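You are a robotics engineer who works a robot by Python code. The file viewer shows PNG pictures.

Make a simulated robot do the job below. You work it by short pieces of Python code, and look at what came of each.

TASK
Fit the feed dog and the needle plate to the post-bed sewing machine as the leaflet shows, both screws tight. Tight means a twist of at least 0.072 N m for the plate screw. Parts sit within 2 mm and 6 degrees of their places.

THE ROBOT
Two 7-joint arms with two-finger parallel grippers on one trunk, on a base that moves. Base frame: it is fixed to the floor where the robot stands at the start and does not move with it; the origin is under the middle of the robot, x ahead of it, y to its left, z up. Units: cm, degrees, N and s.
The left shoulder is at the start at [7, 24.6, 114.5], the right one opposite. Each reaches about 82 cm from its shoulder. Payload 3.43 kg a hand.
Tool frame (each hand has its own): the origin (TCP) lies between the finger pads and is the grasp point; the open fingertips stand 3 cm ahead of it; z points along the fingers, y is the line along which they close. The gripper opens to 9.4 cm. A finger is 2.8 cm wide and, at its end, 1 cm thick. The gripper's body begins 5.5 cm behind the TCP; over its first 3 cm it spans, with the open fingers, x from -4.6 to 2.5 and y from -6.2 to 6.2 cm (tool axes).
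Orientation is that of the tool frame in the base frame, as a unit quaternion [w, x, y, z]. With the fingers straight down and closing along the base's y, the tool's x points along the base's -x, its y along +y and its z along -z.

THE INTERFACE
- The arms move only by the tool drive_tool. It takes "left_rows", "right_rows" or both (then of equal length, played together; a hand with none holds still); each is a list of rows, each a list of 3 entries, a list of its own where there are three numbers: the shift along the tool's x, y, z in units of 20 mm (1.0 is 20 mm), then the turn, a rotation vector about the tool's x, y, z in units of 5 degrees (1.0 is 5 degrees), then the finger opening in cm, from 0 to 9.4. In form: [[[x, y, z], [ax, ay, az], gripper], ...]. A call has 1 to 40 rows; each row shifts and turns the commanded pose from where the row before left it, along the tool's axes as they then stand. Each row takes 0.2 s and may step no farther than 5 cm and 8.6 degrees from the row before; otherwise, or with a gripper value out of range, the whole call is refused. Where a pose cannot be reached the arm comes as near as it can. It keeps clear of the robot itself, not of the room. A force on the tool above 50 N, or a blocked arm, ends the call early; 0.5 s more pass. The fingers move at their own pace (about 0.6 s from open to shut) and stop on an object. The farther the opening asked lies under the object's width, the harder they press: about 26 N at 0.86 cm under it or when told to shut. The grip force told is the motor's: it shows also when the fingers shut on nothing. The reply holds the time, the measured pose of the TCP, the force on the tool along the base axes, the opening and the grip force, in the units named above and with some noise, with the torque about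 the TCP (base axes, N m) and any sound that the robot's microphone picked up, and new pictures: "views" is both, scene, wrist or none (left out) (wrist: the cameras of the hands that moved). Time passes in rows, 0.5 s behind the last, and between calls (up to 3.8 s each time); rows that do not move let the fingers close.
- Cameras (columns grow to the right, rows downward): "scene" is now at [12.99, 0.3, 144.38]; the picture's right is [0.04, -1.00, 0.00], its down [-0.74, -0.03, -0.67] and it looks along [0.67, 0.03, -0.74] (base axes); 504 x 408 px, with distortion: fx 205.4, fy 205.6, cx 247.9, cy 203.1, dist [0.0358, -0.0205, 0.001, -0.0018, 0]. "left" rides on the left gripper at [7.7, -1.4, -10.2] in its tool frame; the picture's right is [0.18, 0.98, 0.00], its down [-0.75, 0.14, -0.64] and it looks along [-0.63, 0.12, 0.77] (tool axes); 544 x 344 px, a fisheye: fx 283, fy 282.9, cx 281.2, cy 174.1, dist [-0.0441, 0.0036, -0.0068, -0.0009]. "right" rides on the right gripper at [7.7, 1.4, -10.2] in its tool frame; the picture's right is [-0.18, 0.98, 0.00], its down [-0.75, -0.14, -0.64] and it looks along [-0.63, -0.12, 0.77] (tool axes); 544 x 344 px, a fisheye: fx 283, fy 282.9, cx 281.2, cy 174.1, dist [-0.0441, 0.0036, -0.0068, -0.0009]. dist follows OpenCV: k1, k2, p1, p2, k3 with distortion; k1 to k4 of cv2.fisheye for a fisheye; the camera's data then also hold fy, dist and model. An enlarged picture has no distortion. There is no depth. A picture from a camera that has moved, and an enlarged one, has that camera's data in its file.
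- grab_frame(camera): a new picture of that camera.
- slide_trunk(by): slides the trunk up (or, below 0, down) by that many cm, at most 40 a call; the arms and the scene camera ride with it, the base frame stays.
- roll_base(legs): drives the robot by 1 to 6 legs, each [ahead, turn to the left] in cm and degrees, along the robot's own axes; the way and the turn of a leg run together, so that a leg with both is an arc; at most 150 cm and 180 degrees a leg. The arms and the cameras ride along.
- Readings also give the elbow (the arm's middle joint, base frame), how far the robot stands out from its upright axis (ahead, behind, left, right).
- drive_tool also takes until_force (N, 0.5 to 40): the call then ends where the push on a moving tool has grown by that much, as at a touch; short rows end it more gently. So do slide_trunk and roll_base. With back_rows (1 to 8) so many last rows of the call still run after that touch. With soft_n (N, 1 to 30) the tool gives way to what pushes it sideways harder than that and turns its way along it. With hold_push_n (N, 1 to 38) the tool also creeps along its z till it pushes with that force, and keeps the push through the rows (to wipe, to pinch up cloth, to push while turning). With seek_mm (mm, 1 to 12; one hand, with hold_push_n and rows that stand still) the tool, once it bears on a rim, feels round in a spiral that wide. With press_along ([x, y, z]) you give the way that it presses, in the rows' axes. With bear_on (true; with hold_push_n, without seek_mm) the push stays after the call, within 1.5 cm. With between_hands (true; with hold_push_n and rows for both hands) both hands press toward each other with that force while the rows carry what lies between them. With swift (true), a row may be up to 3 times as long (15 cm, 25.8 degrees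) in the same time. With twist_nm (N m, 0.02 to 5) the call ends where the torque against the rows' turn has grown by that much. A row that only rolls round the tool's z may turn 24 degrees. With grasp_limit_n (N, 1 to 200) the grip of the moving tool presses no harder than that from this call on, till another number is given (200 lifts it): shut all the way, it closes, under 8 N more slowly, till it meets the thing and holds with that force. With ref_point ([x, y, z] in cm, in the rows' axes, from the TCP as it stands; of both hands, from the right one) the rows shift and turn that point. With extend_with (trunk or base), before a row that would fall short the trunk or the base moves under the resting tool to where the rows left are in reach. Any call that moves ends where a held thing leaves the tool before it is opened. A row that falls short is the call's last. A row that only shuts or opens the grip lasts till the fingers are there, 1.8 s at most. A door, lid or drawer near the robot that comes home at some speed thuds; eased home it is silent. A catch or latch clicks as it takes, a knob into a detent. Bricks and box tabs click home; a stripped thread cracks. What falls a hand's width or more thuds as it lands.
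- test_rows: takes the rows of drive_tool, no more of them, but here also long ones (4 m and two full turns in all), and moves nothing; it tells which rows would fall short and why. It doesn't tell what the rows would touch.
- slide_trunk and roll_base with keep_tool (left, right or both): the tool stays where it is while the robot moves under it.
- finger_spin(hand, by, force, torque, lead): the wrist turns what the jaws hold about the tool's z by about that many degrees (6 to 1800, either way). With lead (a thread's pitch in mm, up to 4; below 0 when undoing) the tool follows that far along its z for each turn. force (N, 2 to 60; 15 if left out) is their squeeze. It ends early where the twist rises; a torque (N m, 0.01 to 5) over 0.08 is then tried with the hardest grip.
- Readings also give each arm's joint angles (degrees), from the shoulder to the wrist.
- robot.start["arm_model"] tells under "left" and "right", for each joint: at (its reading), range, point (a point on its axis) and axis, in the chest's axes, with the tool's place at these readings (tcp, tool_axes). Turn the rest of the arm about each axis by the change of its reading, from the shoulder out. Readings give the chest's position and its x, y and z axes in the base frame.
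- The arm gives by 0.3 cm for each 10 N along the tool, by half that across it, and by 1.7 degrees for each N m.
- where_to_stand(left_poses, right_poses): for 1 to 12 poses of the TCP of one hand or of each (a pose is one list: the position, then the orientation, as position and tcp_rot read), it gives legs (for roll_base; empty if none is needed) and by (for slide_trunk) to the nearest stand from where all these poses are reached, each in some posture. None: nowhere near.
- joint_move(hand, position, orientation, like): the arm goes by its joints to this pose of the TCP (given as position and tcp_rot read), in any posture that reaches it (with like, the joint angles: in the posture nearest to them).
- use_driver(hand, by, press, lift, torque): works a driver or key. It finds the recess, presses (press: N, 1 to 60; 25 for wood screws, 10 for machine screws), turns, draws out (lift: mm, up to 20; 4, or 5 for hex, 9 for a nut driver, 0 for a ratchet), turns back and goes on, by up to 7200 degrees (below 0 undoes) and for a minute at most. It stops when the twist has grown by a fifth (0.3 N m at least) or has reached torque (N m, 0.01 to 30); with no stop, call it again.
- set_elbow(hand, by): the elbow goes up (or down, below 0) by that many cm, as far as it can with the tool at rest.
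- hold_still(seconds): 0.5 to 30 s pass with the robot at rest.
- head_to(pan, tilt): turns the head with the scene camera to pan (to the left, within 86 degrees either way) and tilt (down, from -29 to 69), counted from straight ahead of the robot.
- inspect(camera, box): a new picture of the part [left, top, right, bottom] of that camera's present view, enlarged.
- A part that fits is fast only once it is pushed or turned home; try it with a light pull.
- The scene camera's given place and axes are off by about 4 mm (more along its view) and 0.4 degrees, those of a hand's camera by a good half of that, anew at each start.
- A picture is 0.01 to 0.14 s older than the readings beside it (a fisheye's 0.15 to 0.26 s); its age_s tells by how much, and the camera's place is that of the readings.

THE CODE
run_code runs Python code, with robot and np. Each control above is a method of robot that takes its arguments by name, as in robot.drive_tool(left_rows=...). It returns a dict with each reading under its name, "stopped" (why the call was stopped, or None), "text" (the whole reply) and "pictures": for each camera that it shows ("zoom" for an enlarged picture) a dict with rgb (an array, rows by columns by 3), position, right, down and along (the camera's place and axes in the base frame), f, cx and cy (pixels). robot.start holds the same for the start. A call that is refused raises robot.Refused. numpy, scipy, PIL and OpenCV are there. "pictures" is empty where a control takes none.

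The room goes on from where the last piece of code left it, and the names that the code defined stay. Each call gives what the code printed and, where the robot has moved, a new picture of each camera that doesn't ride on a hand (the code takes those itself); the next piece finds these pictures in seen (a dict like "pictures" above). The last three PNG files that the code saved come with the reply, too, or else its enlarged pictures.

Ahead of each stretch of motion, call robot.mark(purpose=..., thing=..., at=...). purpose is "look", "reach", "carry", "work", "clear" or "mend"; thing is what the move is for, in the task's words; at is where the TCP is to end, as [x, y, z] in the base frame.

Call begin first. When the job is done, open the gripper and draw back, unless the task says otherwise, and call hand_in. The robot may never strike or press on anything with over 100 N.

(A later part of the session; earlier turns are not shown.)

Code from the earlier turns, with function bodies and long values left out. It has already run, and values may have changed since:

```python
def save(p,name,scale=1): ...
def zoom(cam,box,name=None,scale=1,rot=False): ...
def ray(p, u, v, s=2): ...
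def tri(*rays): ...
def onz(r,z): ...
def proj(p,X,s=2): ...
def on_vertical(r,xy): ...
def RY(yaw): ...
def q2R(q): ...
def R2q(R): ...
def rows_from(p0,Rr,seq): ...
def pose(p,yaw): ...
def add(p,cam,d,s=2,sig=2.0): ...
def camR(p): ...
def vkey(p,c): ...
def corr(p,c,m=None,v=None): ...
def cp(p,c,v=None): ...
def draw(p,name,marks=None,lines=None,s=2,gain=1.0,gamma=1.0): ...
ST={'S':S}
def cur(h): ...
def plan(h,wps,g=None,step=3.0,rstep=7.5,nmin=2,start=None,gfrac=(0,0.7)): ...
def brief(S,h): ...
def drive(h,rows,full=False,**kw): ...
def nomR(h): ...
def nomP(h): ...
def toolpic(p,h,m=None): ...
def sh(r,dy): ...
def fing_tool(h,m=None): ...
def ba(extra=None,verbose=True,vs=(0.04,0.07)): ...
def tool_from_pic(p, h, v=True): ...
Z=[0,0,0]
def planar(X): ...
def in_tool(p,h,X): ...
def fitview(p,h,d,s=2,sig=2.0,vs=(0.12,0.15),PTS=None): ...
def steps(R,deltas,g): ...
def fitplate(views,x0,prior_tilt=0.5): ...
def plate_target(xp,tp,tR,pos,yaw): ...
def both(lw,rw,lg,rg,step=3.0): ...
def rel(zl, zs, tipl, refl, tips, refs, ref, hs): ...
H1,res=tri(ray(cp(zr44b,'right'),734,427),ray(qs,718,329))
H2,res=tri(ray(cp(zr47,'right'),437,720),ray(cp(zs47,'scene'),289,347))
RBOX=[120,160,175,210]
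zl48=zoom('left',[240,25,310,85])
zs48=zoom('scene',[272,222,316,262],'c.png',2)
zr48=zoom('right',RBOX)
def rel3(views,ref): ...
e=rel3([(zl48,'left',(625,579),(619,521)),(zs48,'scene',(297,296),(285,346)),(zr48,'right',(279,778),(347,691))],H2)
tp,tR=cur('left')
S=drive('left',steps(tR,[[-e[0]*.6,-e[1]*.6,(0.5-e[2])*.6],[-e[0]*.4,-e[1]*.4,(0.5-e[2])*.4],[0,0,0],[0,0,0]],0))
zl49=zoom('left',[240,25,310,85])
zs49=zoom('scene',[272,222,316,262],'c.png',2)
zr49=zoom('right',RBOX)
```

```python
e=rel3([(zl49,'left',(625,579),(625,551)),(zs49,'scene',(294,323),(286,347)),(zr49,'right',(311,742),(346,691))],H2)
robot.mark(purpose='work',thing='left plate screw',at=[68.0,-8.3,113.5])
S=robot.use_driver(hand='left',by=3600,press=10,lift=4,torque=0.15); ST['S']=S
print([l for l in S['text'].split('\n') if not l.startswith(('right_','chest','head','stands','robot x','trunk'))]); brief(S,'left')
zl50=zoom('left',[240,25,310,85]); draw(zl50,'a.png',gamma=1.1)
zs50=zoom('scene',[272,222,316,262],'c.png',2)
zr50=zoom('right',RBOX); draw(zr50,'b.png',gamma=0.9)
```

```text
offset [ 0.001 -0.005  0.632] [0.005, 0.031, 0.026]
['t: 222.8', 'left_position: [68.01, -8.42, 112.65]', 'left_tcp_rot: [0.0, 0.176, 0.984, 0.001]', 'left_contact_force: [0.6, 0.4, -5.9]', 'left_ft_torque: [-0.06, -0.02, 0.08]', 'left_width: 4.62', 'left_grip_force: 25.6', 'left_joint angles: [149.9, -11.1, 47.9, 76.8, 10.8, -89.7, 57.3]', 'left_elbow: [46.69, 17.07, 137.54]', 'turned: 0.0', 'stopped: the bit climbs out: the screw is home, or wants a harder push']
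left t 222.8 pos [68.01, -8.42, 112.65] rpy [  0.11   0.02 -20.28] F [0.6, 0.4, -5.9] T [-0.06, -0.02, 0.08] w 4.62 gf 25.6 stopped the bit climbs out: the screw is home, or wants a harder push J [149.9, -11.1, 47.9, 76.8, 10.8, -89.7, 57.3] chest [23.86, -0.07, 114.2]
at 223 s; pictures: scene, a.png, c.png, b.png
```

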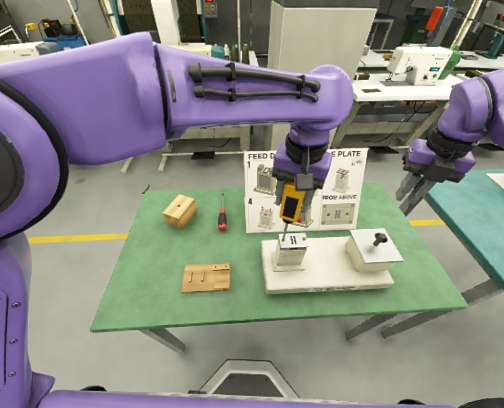

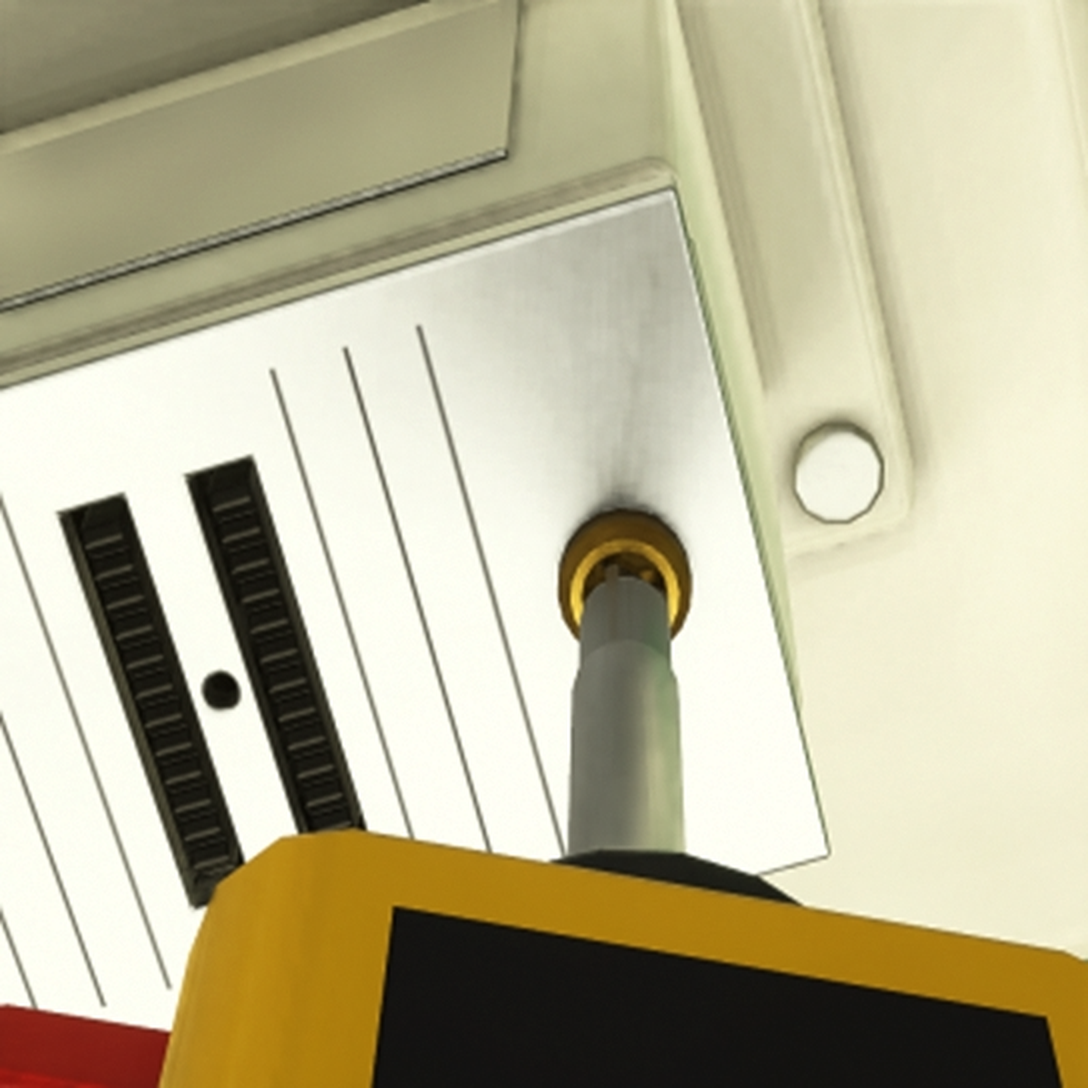

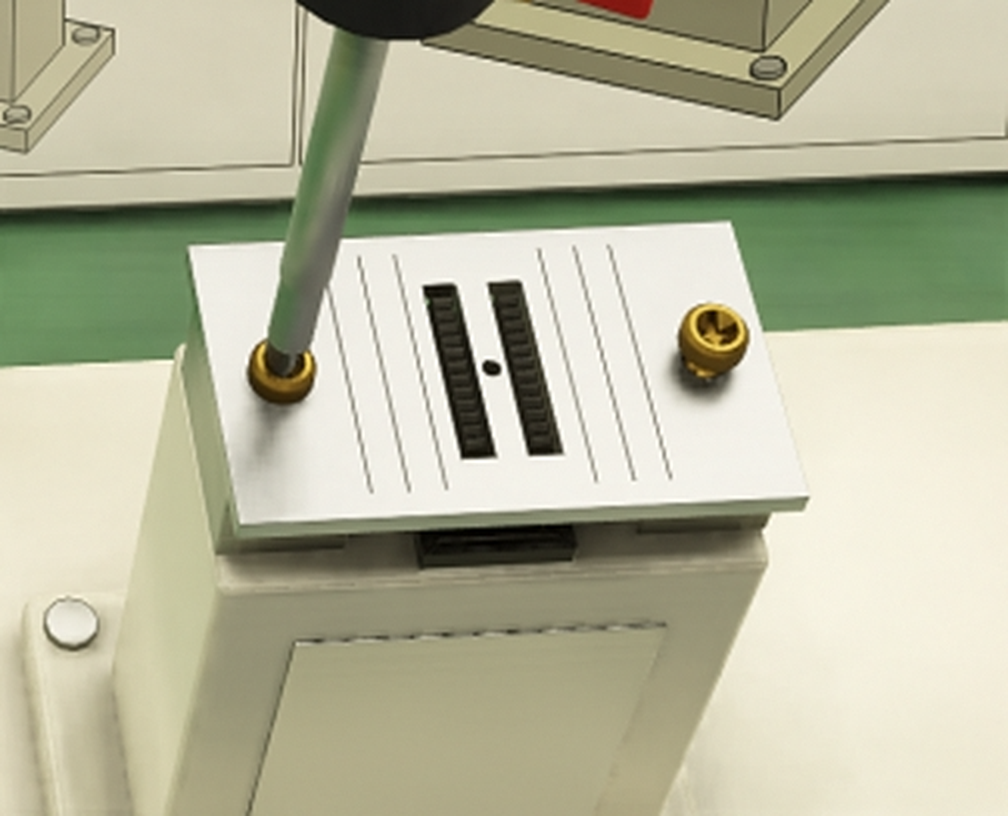

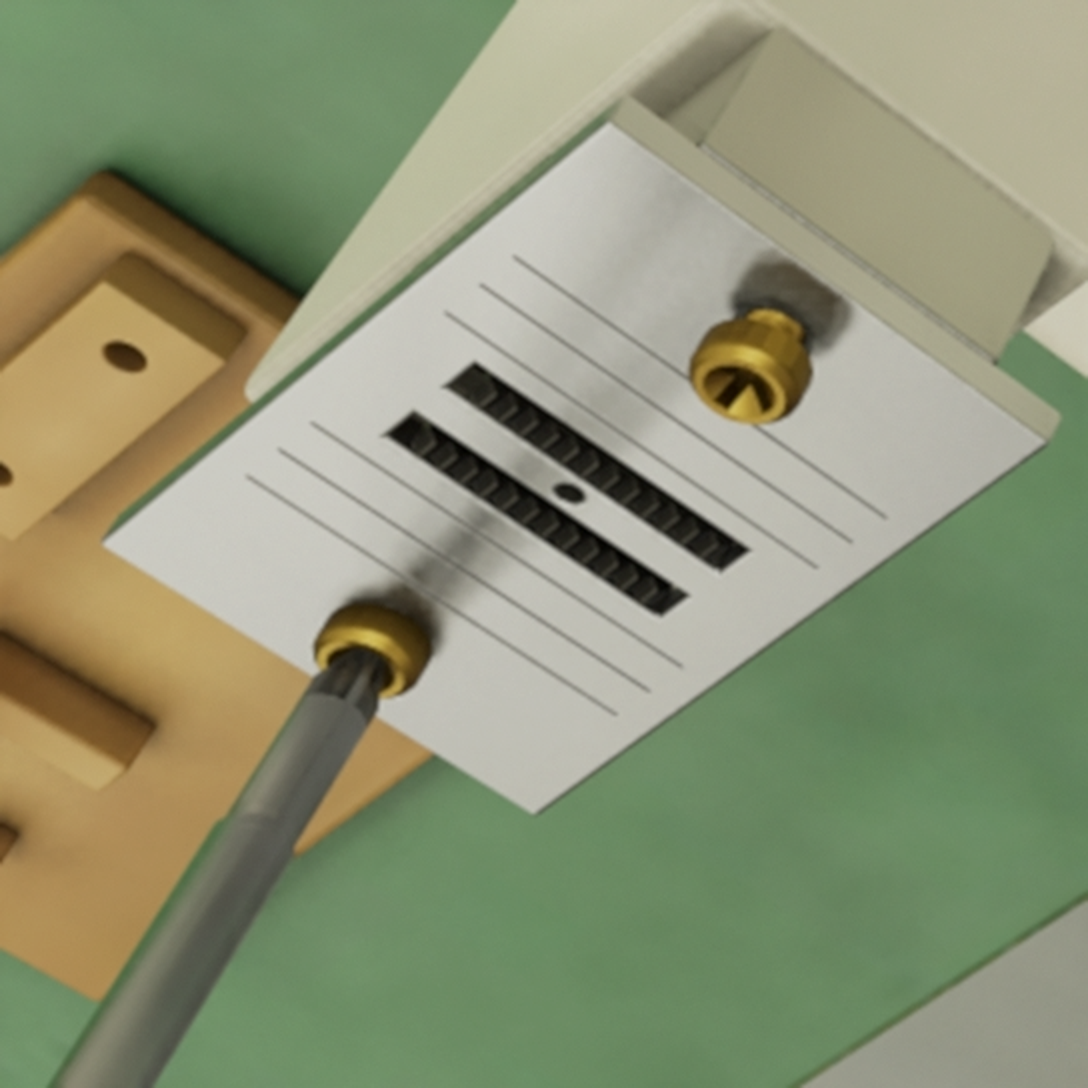

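```python
print(S['text'])
for i in range(3):
    S=robot.hold_still(seconds=0.5); ST['S']=S; print(S['left_position'],S['left_mean force'],S['left_ft_torque'],[l for l in S['text'].split('\n') if not l.startswith(('t:','left_','right_','chest','head','stands','robot x','trunk'))])
zl51=zoom('left',[195,0,365,170]); draw(zl51,'a.png',gamma=0.9)
zs51=zoom('scene',[262,160,322,250],'c.png',2)
zr51=zoom('right',[128,178,150,200]); draw(zr51,'b.png',gamma=0.9)
```

```text
t: 222.8
left_position: [68.01, -8.42, 112.65]
left_tcp_rot: [0.0, 0.176, 0.984, 0.001]
left_contact_force: [0.6, 0.4, -5.9]
left_ft_torque: [-0.06, -0.02, 0.08]
left_width: 4.62
left_grip_force: 25.6
left_joint angles: [149.9, -11.1, 47.9, 76.8, 10.8, -89.7, 57.3]
left_elbow: [46.69, 17.07, 137.54]
right_position: [72.06, -35.05, 111.75]
right_tcp_rot: [-0.001, 0.982, -0.191, -0.001]
right_contact_force: [-0.4, -0.9, 0.1]
right_ft_torque: [-0.01, 0.0, 0.0]
right_width: 1.52
right_grip_force: 0.1
right_joint angles: [143.9, 61.4, 50.1, 97.9, 74.1, 118.8, 10.9]
right_elbow: [41.49, -48.91, 125.9]
trunk travel left (down, up): [-72.3, 11.7]
robot x, y, heading: [23.68, -0.22, -0.0]
stands out: [57.5, 27.2, 31.0, 56.5]
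chest position: [23.86, -0.07, 114.2]
chest axes: [[1.0, -0.0006, -0.0008], [0.0006, 1.0, 0.0003], [0.0008, -0.0003, 1.0]]
head pan, tilt: [2.2, 47.7]
turned: 0.0
stopped: the bit climbs out: the screw is home, or wants a harder push
[68.0, -8.43, 112.66] [0.15, -0.87, -5.64] [-0.09, -0.07, 0.06] []
[68.0, -8.43, 112.66] [0.26, -0.43, -5.36] [-0.09, -0.03, 0.07] []
[68.0, -8.44, 112.67] [0.35, -0.64, -4.99] [-0.08, -0.07, 0.06] []
at 224 s; pictures: scene, a.png, c.png, b.png
```

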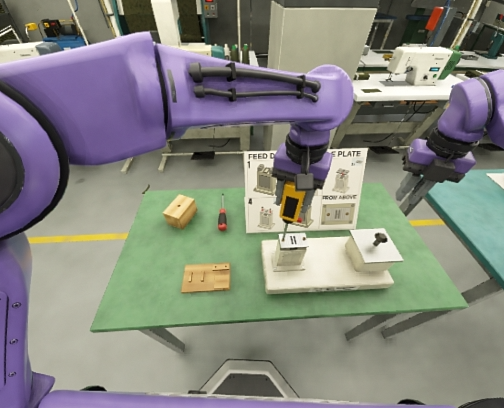

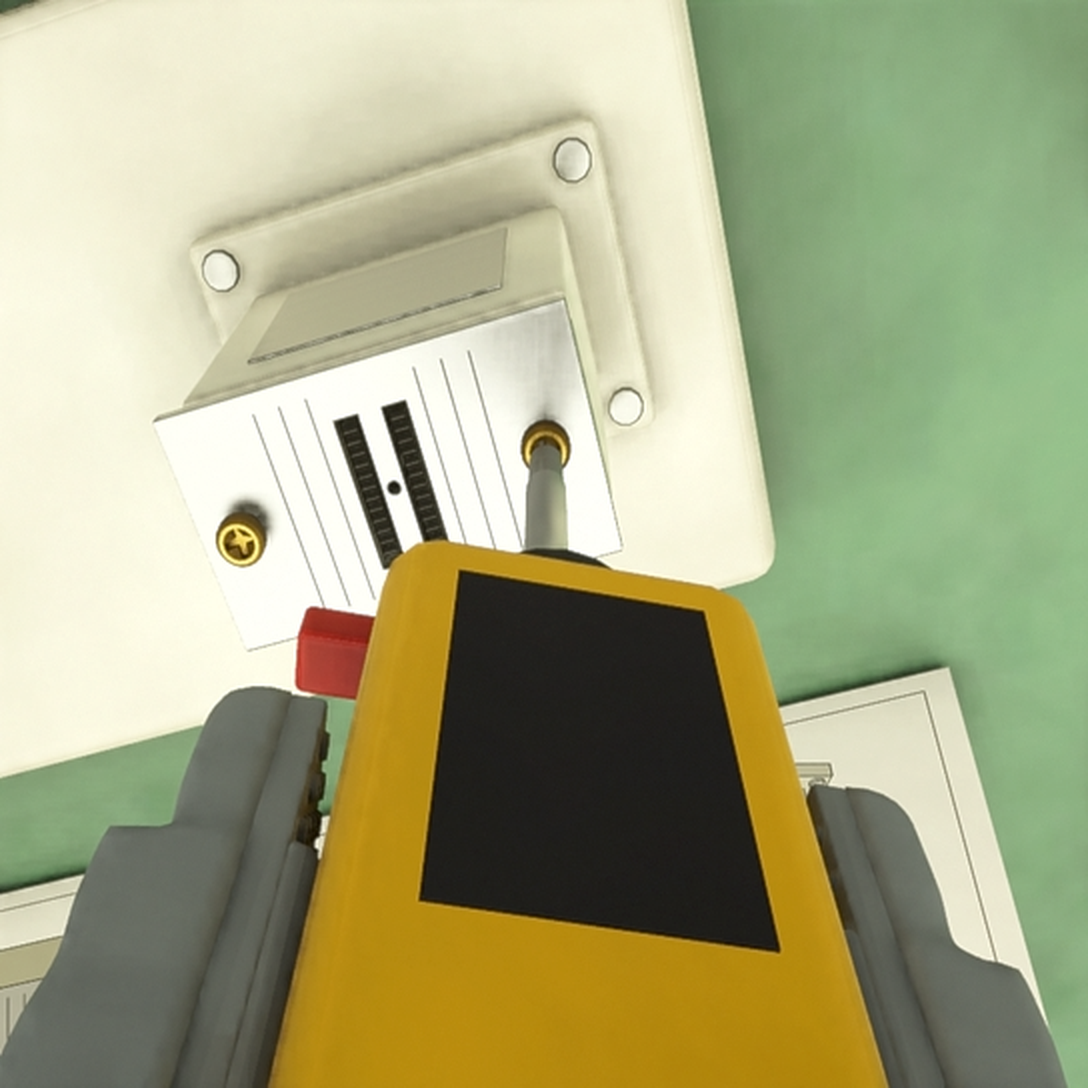

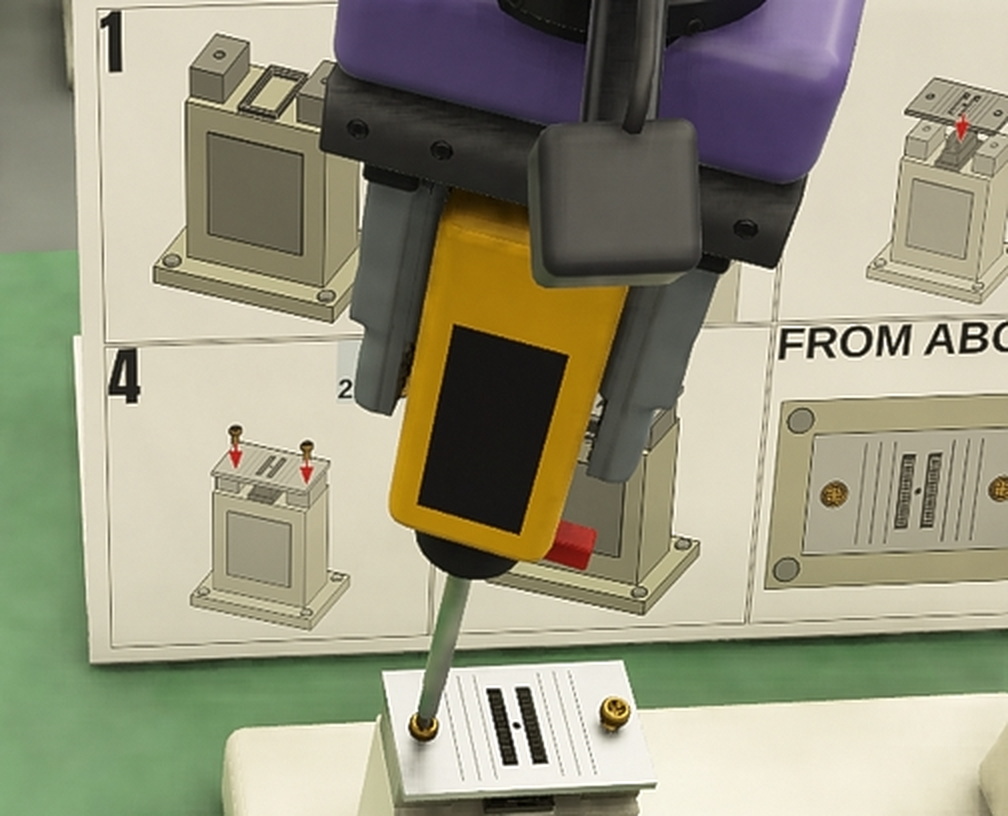

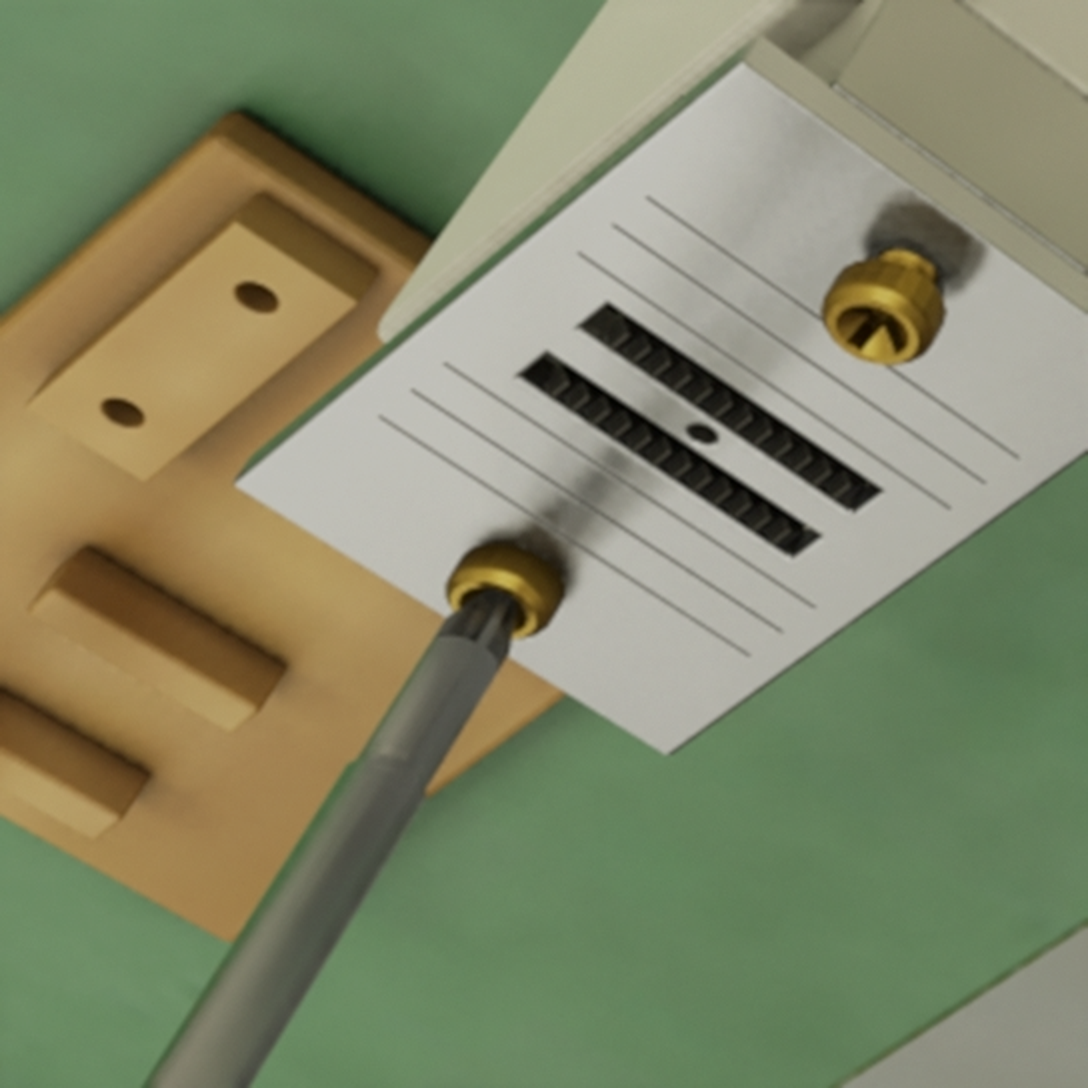

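```python
def extra_lines(S): return [l for l in S['text'].split('\n') if not l.startswith(('t:','left_','right_','chest','head','stands','robot x','trunk'))]
rows=[[[0,0,0.025],[0,0,0],0]]*2+[[[0,0,0],[0,0,0.015],0]]*16
S=drive('left',rows,twist_nm=0.05)
T=[S['left_ft_torque'][2]]
for i in range(2):
    S=robot.hold_still(seconds=0.5); ST['S']=S; print(S['left_position'],S['left_mean force'],S['left_ft_torque'],extra_lines(S))
zl52=zoom('left',[240,25,310,85]); draw(zl52,'a.png',gamma=1.1)
```

```text
left t 228.3 pos [68.19, -8.53, 112.7] rpy [  0.27   0.4  -21.43] F [0.7, -0.2, -1.5] T [-0.03, -0.03, 0.03] w 4.62 gf 25.5 stopped None J [149.2, -11.5, 48.0, 75.6, 11.0, -91.0, 56.7] chest [23.81, -0.06, 114.21]
  > left joints allow a turn about the tool's z of: [300.0, -30.0]
[68.17, -8.53, 112.71] [-0.06, -0.18, -1.88] [-0.03, -0.04, 0.05] ['heard: click']
[68.18, -8.53, 112.72] [-0.3, -0.48, -1.24] [0.01, -0.03, 0.01] []
at 229 s; pictures: scene, a.png
```

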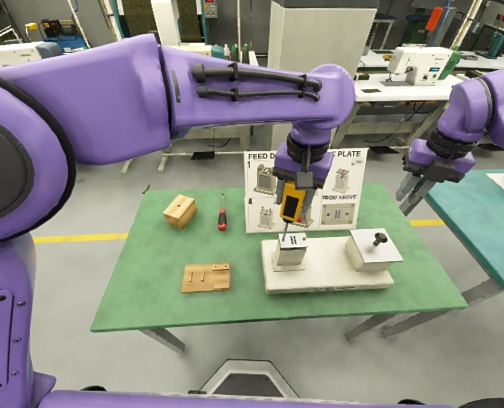

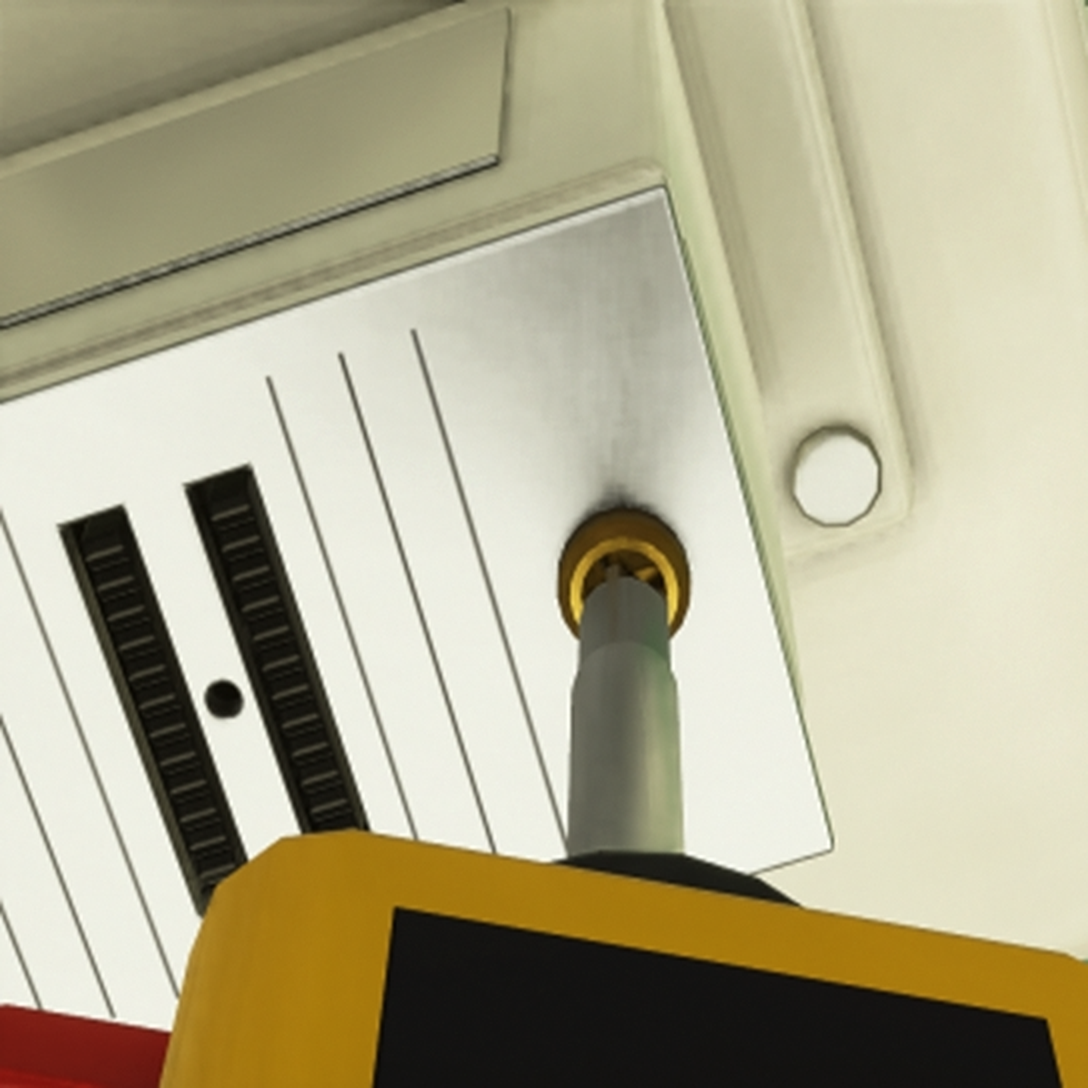

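```python
S=drive('left',[[Z,Z,0]]*5,hold_push_n=14)
print(S.get('left_mean force'),extra_lines(S))
S=robot.hold_still(seconds=0.5); ST['S']=S; print(S['left_position'],S['left_mean force'],S['left_ft_torque'],extra_lines(S))
if S['left_mean force'][2]>2:
    S=drive('left',[[[0,0,-0.2],Z,0],[[0,0,-0.3],Z,0],[[0,0,-0.3],Z,0],[Z,Z,0]])
    print(extra_lines(S))
zl53=zoom('left',[240,25,310,85]); draw(zl53,'a.png',gamma=1.1)
zr53=zoom('right',RBOX); draw(zr53,'b.png',gamma=0.9)
```

```text
left t 230.5 pos [68.11, -8.55, 112.77] rpy [  0.43   0.2  -21.09] F [-0.3, 0.2, 12.2] T [0.11, 0.06, 0.0] w 4.62 gf 25.8 stopped None J [149.3, -11.7, 47.8, 75.6, 11.0, -90.7, 56.9] chest [23.72, -0.04, 114.24]
  > left joints allow a turn about the tool's z of: [300.0, -30.0]
[-0.4, 0.27, 7.88] ["left joints allow a turn about the tool's z of: [300.0, -30.0]"]
[67.97, -8.46, 112.69] [0.05, 0.0, 9.01] [-0.01, -0.1, 0.29] []
left t 232.8 pos [68.18, -8.45, 113.71] rpy [  0.43   0.2  -21.56] F [-0.3, 0.3, -4.0] T [-0.01, 0.02, 0.01] w 4.63 gf 25.1 stopped None J [150.0, -11.3, 48.1, 74.9, 11.9, -92.4, 57.0] chest [23.83, 0.06, 114.35]
  > left joints allow a turn about the tool's z of: [300.0, -30.0]
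["left joints allow a turn about the tool's z of: [300.0, -30.0]"]
at 233 s; pictures: scene, a.png, b.png
```

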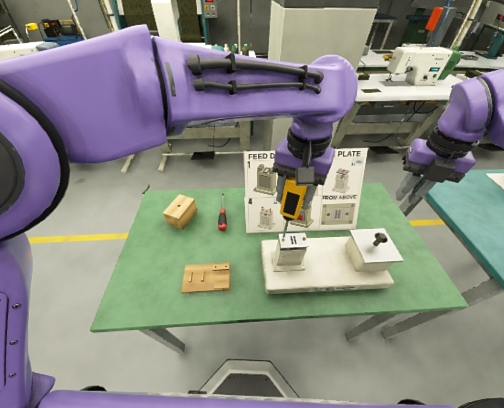

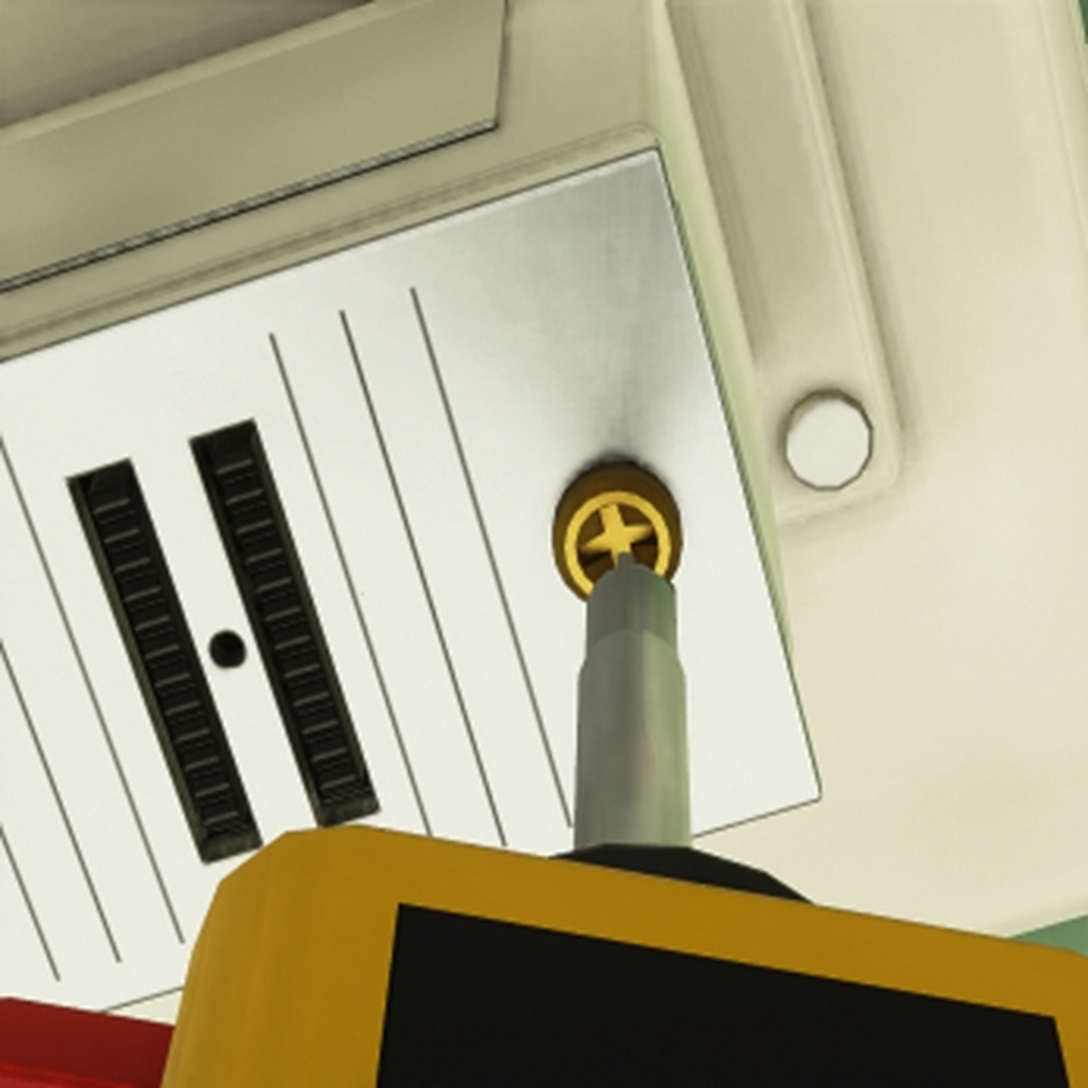

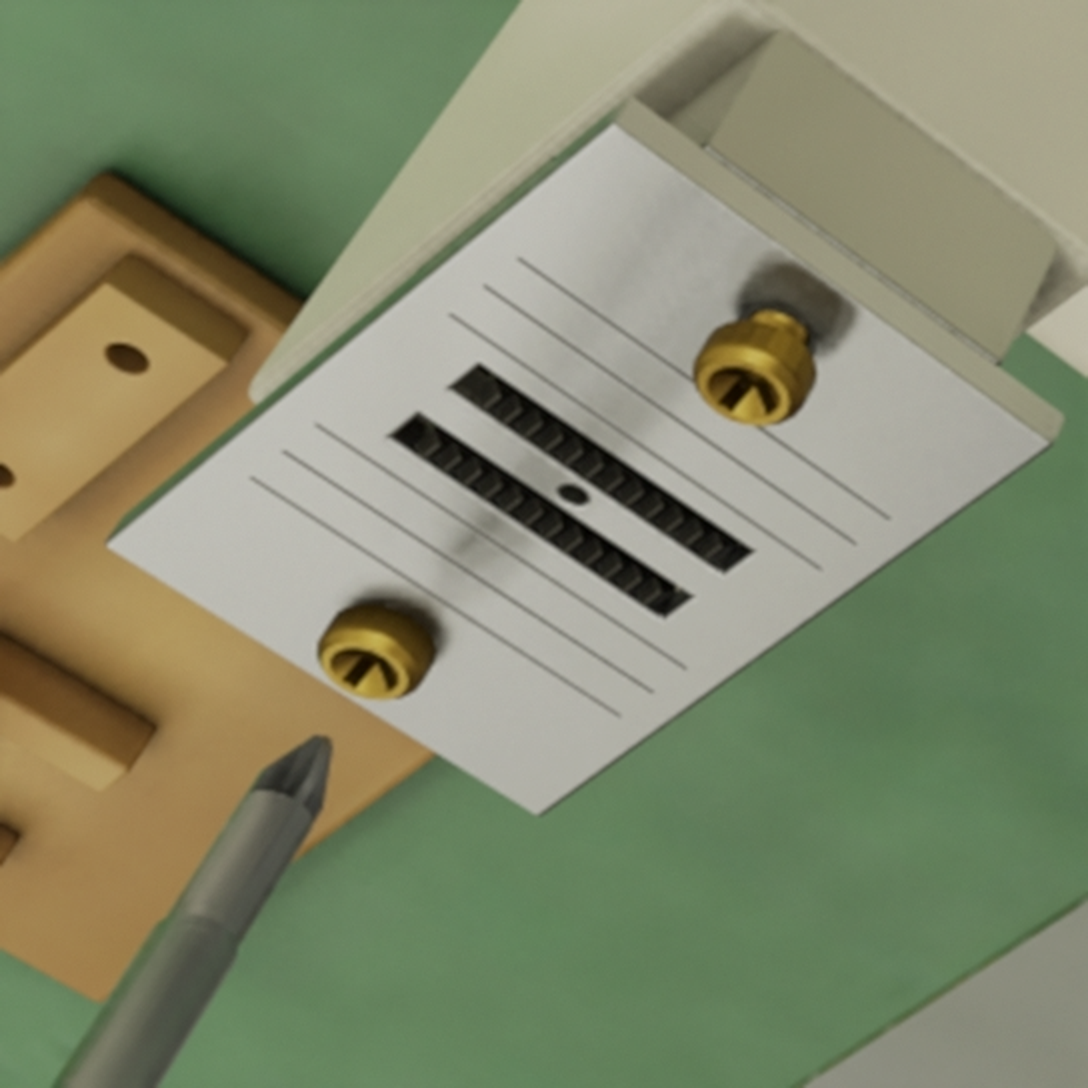

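```python
zs53=zoom('scene',[272,222,316,262],'c.png',2)
HLs=H2-[0,0,0.36]
e=rel3([(zl53,'left',(632,567),(617,544)),(zr53,'right',(321,741),(368,668))],HLs)
tp,tR=cur('left')
L=tp[2]-(HLs[2]+e[2]); TIP=onz(ray(toolpic(zl53,'left'),632,567),L); print(L,TIP)
tipnow=tp+tR.apply(TIP)
dvec=(H1+[0,0,0.6])-(HLs+e); print(dvec)
Rd=RY(-21.5)
rows=plan('left',[(tipnow+[dvec[0]*.5,dvec[1]*.5,0.6]-Rd.apply(TIP),Rd),(tipnow+dvec-Rd.apply(TIP),Rd)],step=1.5,start=(tp,tR))+[[Z,Z,0]]*2
t=robot.test_rows(left_rows=rows)['text']; print(len(rows),t)
if t.startswith('every'):
    robot.mark(purpose='reach',thing='right plate screw, with the electric screwdriver',at=[68.6,-14.1,114.0])
    S=drive('left',rows)
    zl54=zoom('left',[240,25,310,85]); draw(zl54,'a.png',gamma=1.1)
    zs54=zoom('scene',[272,222,316,262],'c.png',2)
    zr54=zoom('right',RBOX); draw(zr54,'b.png',gamma=0.9)
```

```text
offset [-0.041  0.113  0.82 ] [0.015, 0.015]
17.33606098881144 [ 0.208  0.015 17.336]
[ 0.57  -5.907  0.121]
8 every row is in reach
left t 236.1 pos [68.69, -14.41, 113.85] rpy [ -0.02   0.11 -21.56] F [0.4, -0.1, -4.0] T [0.02, -0.01, -0.01] w 4.63 gf 25.5 stopped None J [130.5, -13.5, 69.6, 59.2, -7.1, -107.3, 77.2] chest [23.91, -0.07, 114.47]
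  > left joints allow a turn about the tool's z of: [300.0, -30.0]
at 236 s; pictures: scene, a.png, c.png, b.png
```

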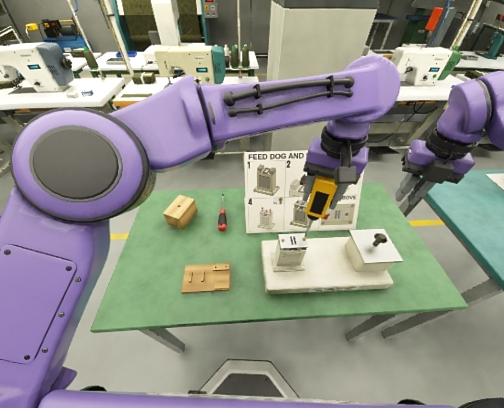

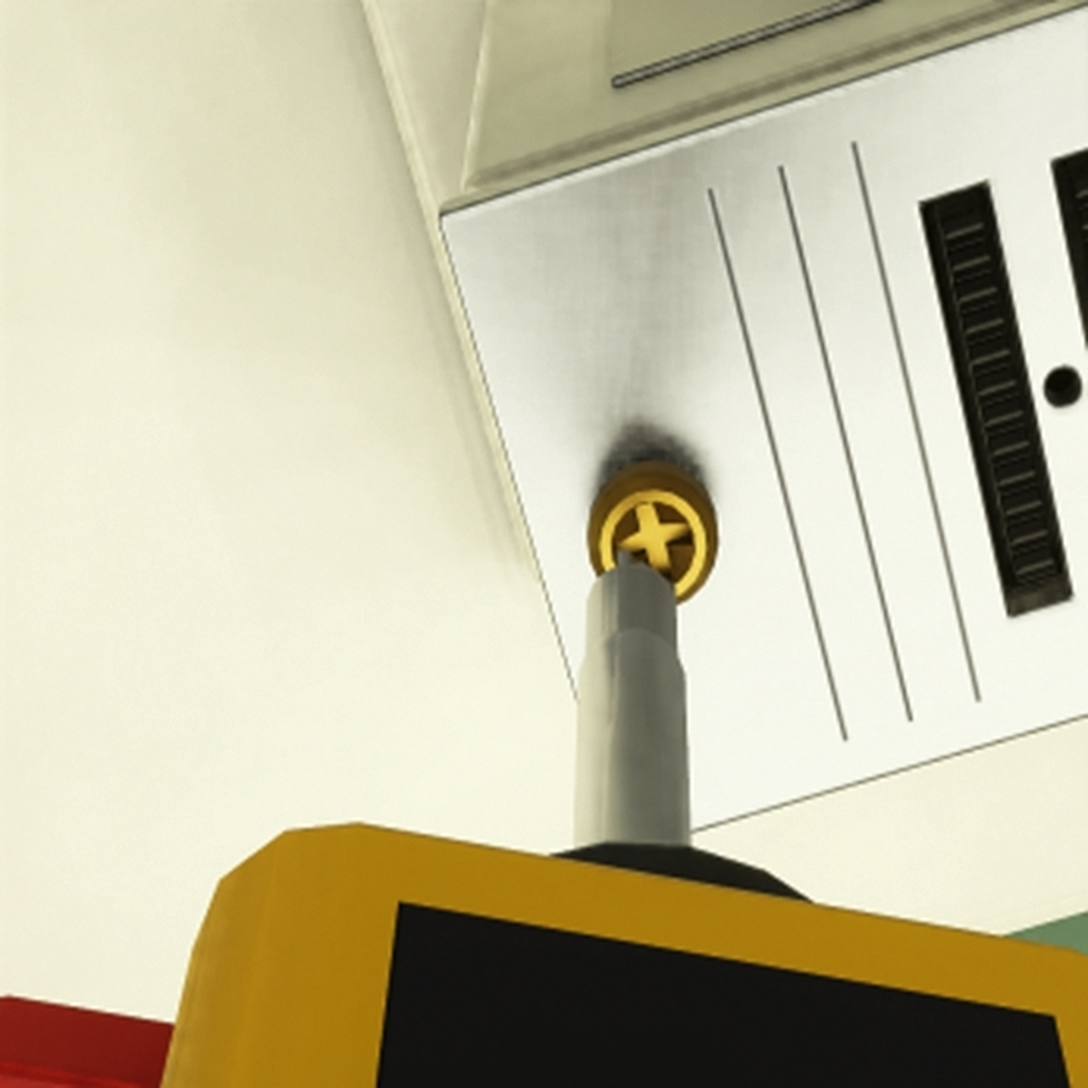

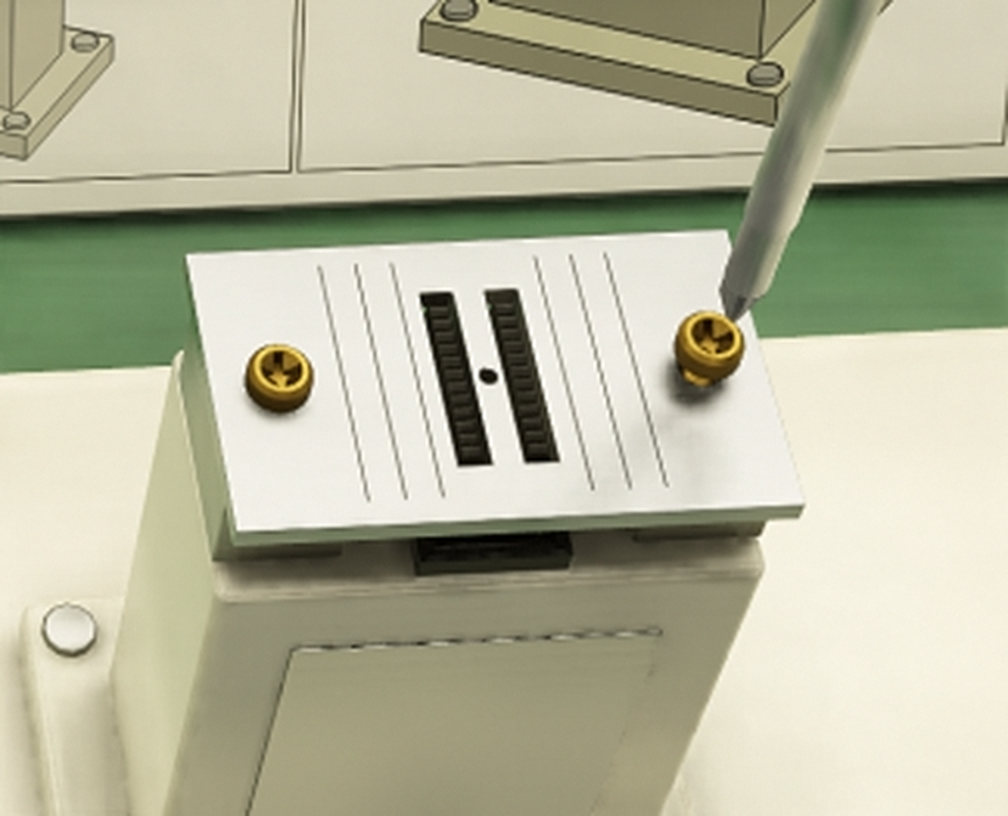

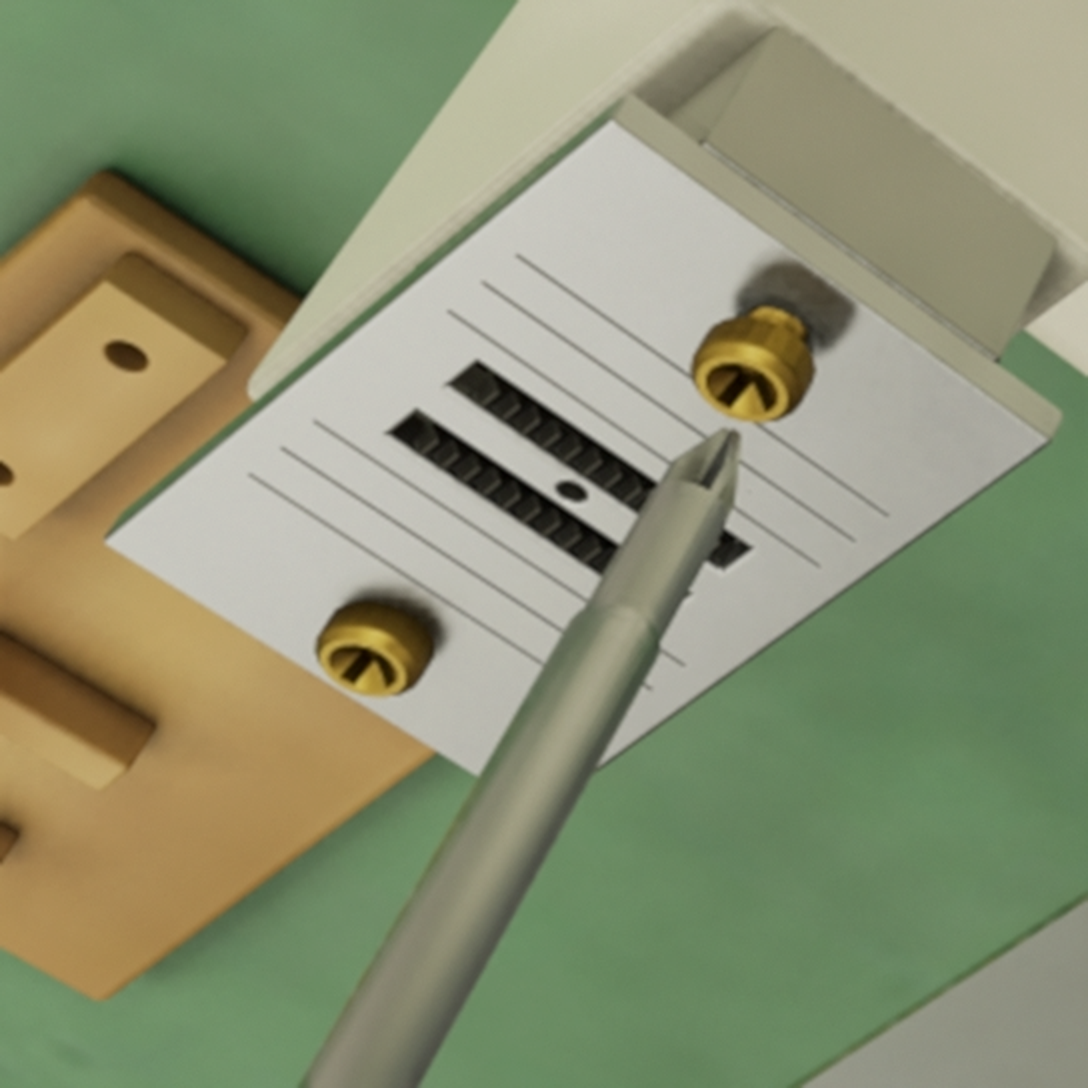

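```python
e=rel3([(zl54,'left',(632,567),(653,545)),(zs54,'scene',(731,316),(712,333)),(zr54,'right',(729,434),(744,389))],H1)
tp,tR=cur('left')
S=drive('left',steps(tR,[[-e[0]*.85,-e[1]*.85,0.5-e[2]],[0,0,0],[0,0,0]],0))
zl55=zoom('left',[240,25,310,85]); draw(zl55,'a.png',gamma=1.1)
zr55=zoom('right',RBOX); draw(zr55,'b.png',gamma=0.9)
```

```text
offset [-0.055 -0.121  0.579] [0.022, 0.037, 0.035]
left t 236.7 pos [68.77, -14.2, 113.75] rpy [ -0.02   0.11 -21.56] F [0.3, 0.0, -2.3] T [-0.01, -0.02, 0.02] w 4.63 gf 25.4 stopped None J [130.5, -13.3, 69.6, 59.3, -7.2, -107.2, 77.2] chest [23.91, -0.07, 114.47]
  > left joints allow a turn about the tool's z of: [290.0, -40.0]
at 237 s; pictures: scene, a.png, b.png
```

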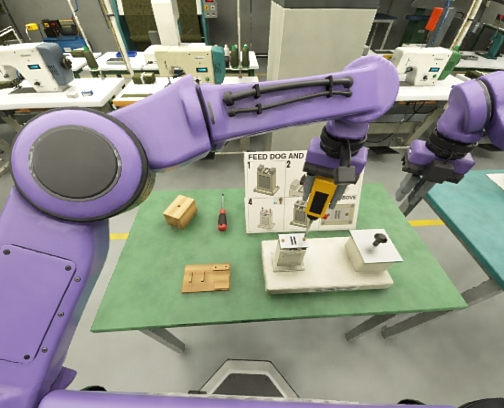

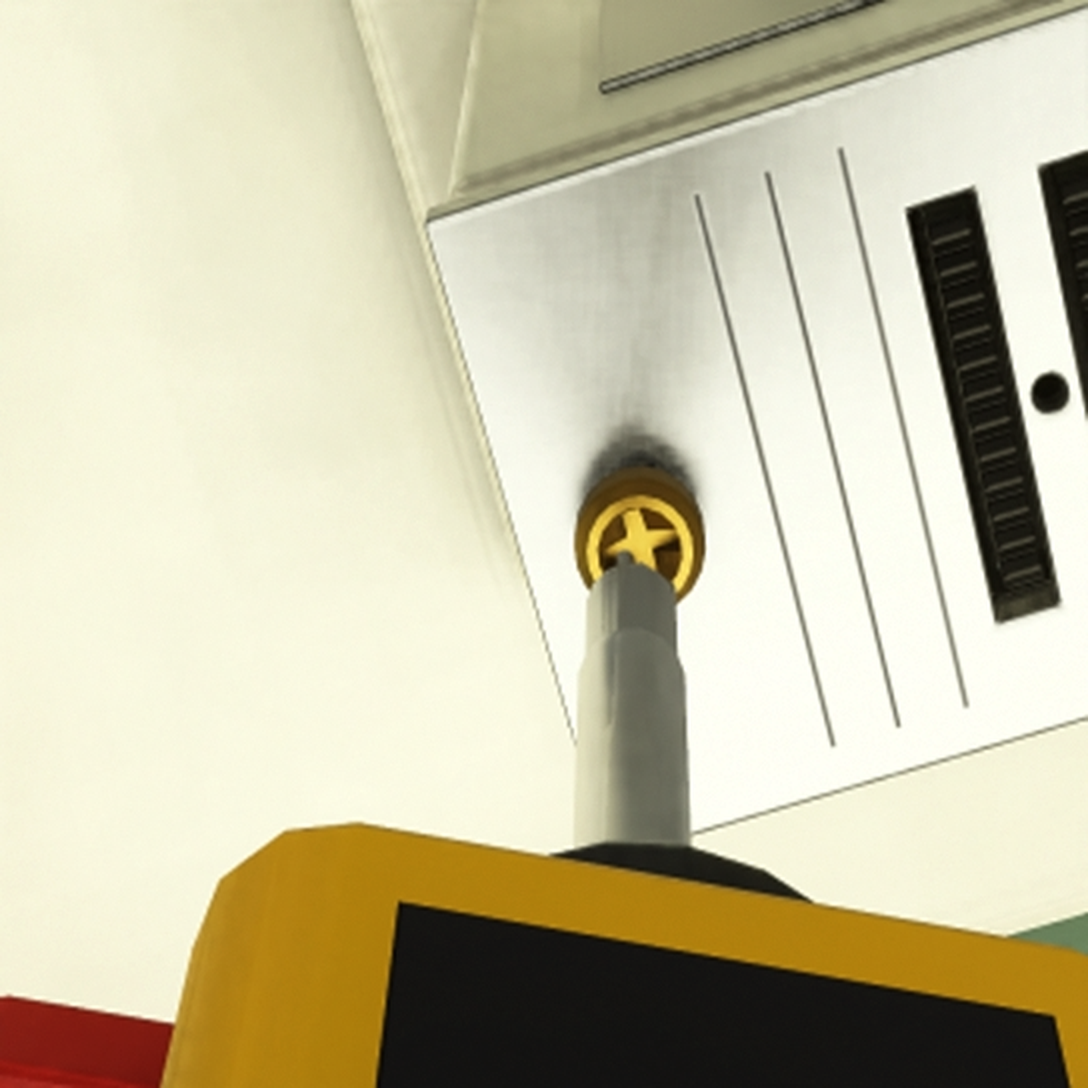

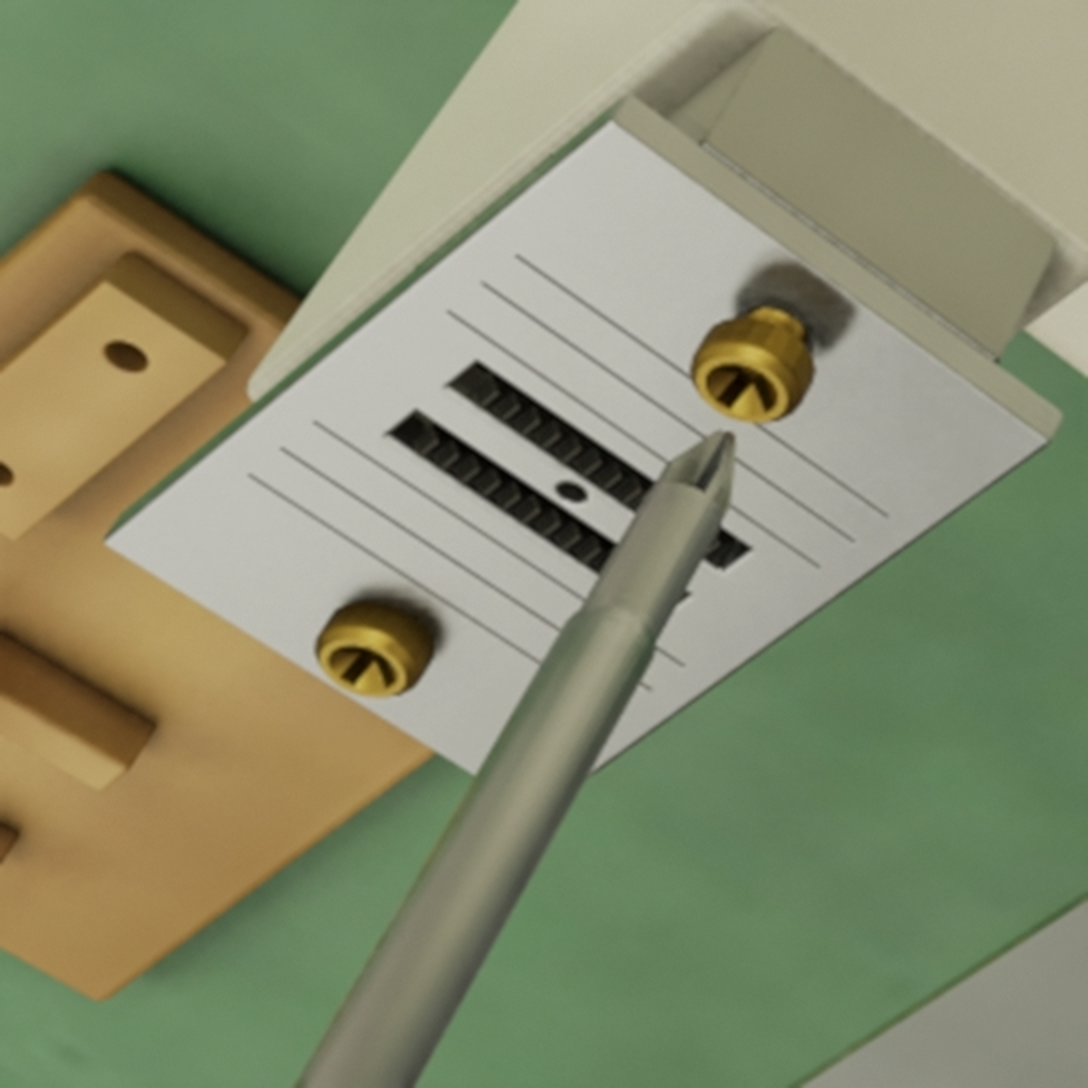

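```python
robot.mark(purpose='work',thing='right plate screw',at=[68.7,-14.2,112.6])
S=robot.use_driver(hand='left',by=3600,press=11,lift=4,torque=0.15); ST['S']=S
print(extra_lines(S)); brief(S,'left')
S=robot.hold_still(seconds=0.5); ST['S']=S; print(S['left_position'],S['left_mean force'],S['left_ft_torque'],extra_lines(S))
zl56=zoom('left',[240,25,310,85]); draw(zl56,'a.png',gamma=1.1)
zs56=zoom('scene',[272,222,316,262],'c.png',2)
zr56=zoom('right',RBOX); draw(zr56,'b.png',gamma=0.9)
```

```text
['turned: 0.0', 'stopped: the bit climbs out: the screw is home, or wants a harder push']
left t 260.9 pos [68.54, -14.25, 112.71] rpy [  0.17  -0.9  -21.32] F [-0.4, -0.3, -2.3] T [0.01, 0.0, 0.02] w 4.63 gf 26.4 stopped the bit climbs out: the screw is home, or wants a harder push J [131.3, -12.9, 67.9, 62.2, -8.5, -103.0, 75.8] chest [23.91, -0.07, 114.46]
[68.54, -14.24, 112.71] [0.16, 0.3, -3.17] [0.03, -0.02, 0.0] []
at 261 s; pictures: scene, a.png, c.png, b.png
```

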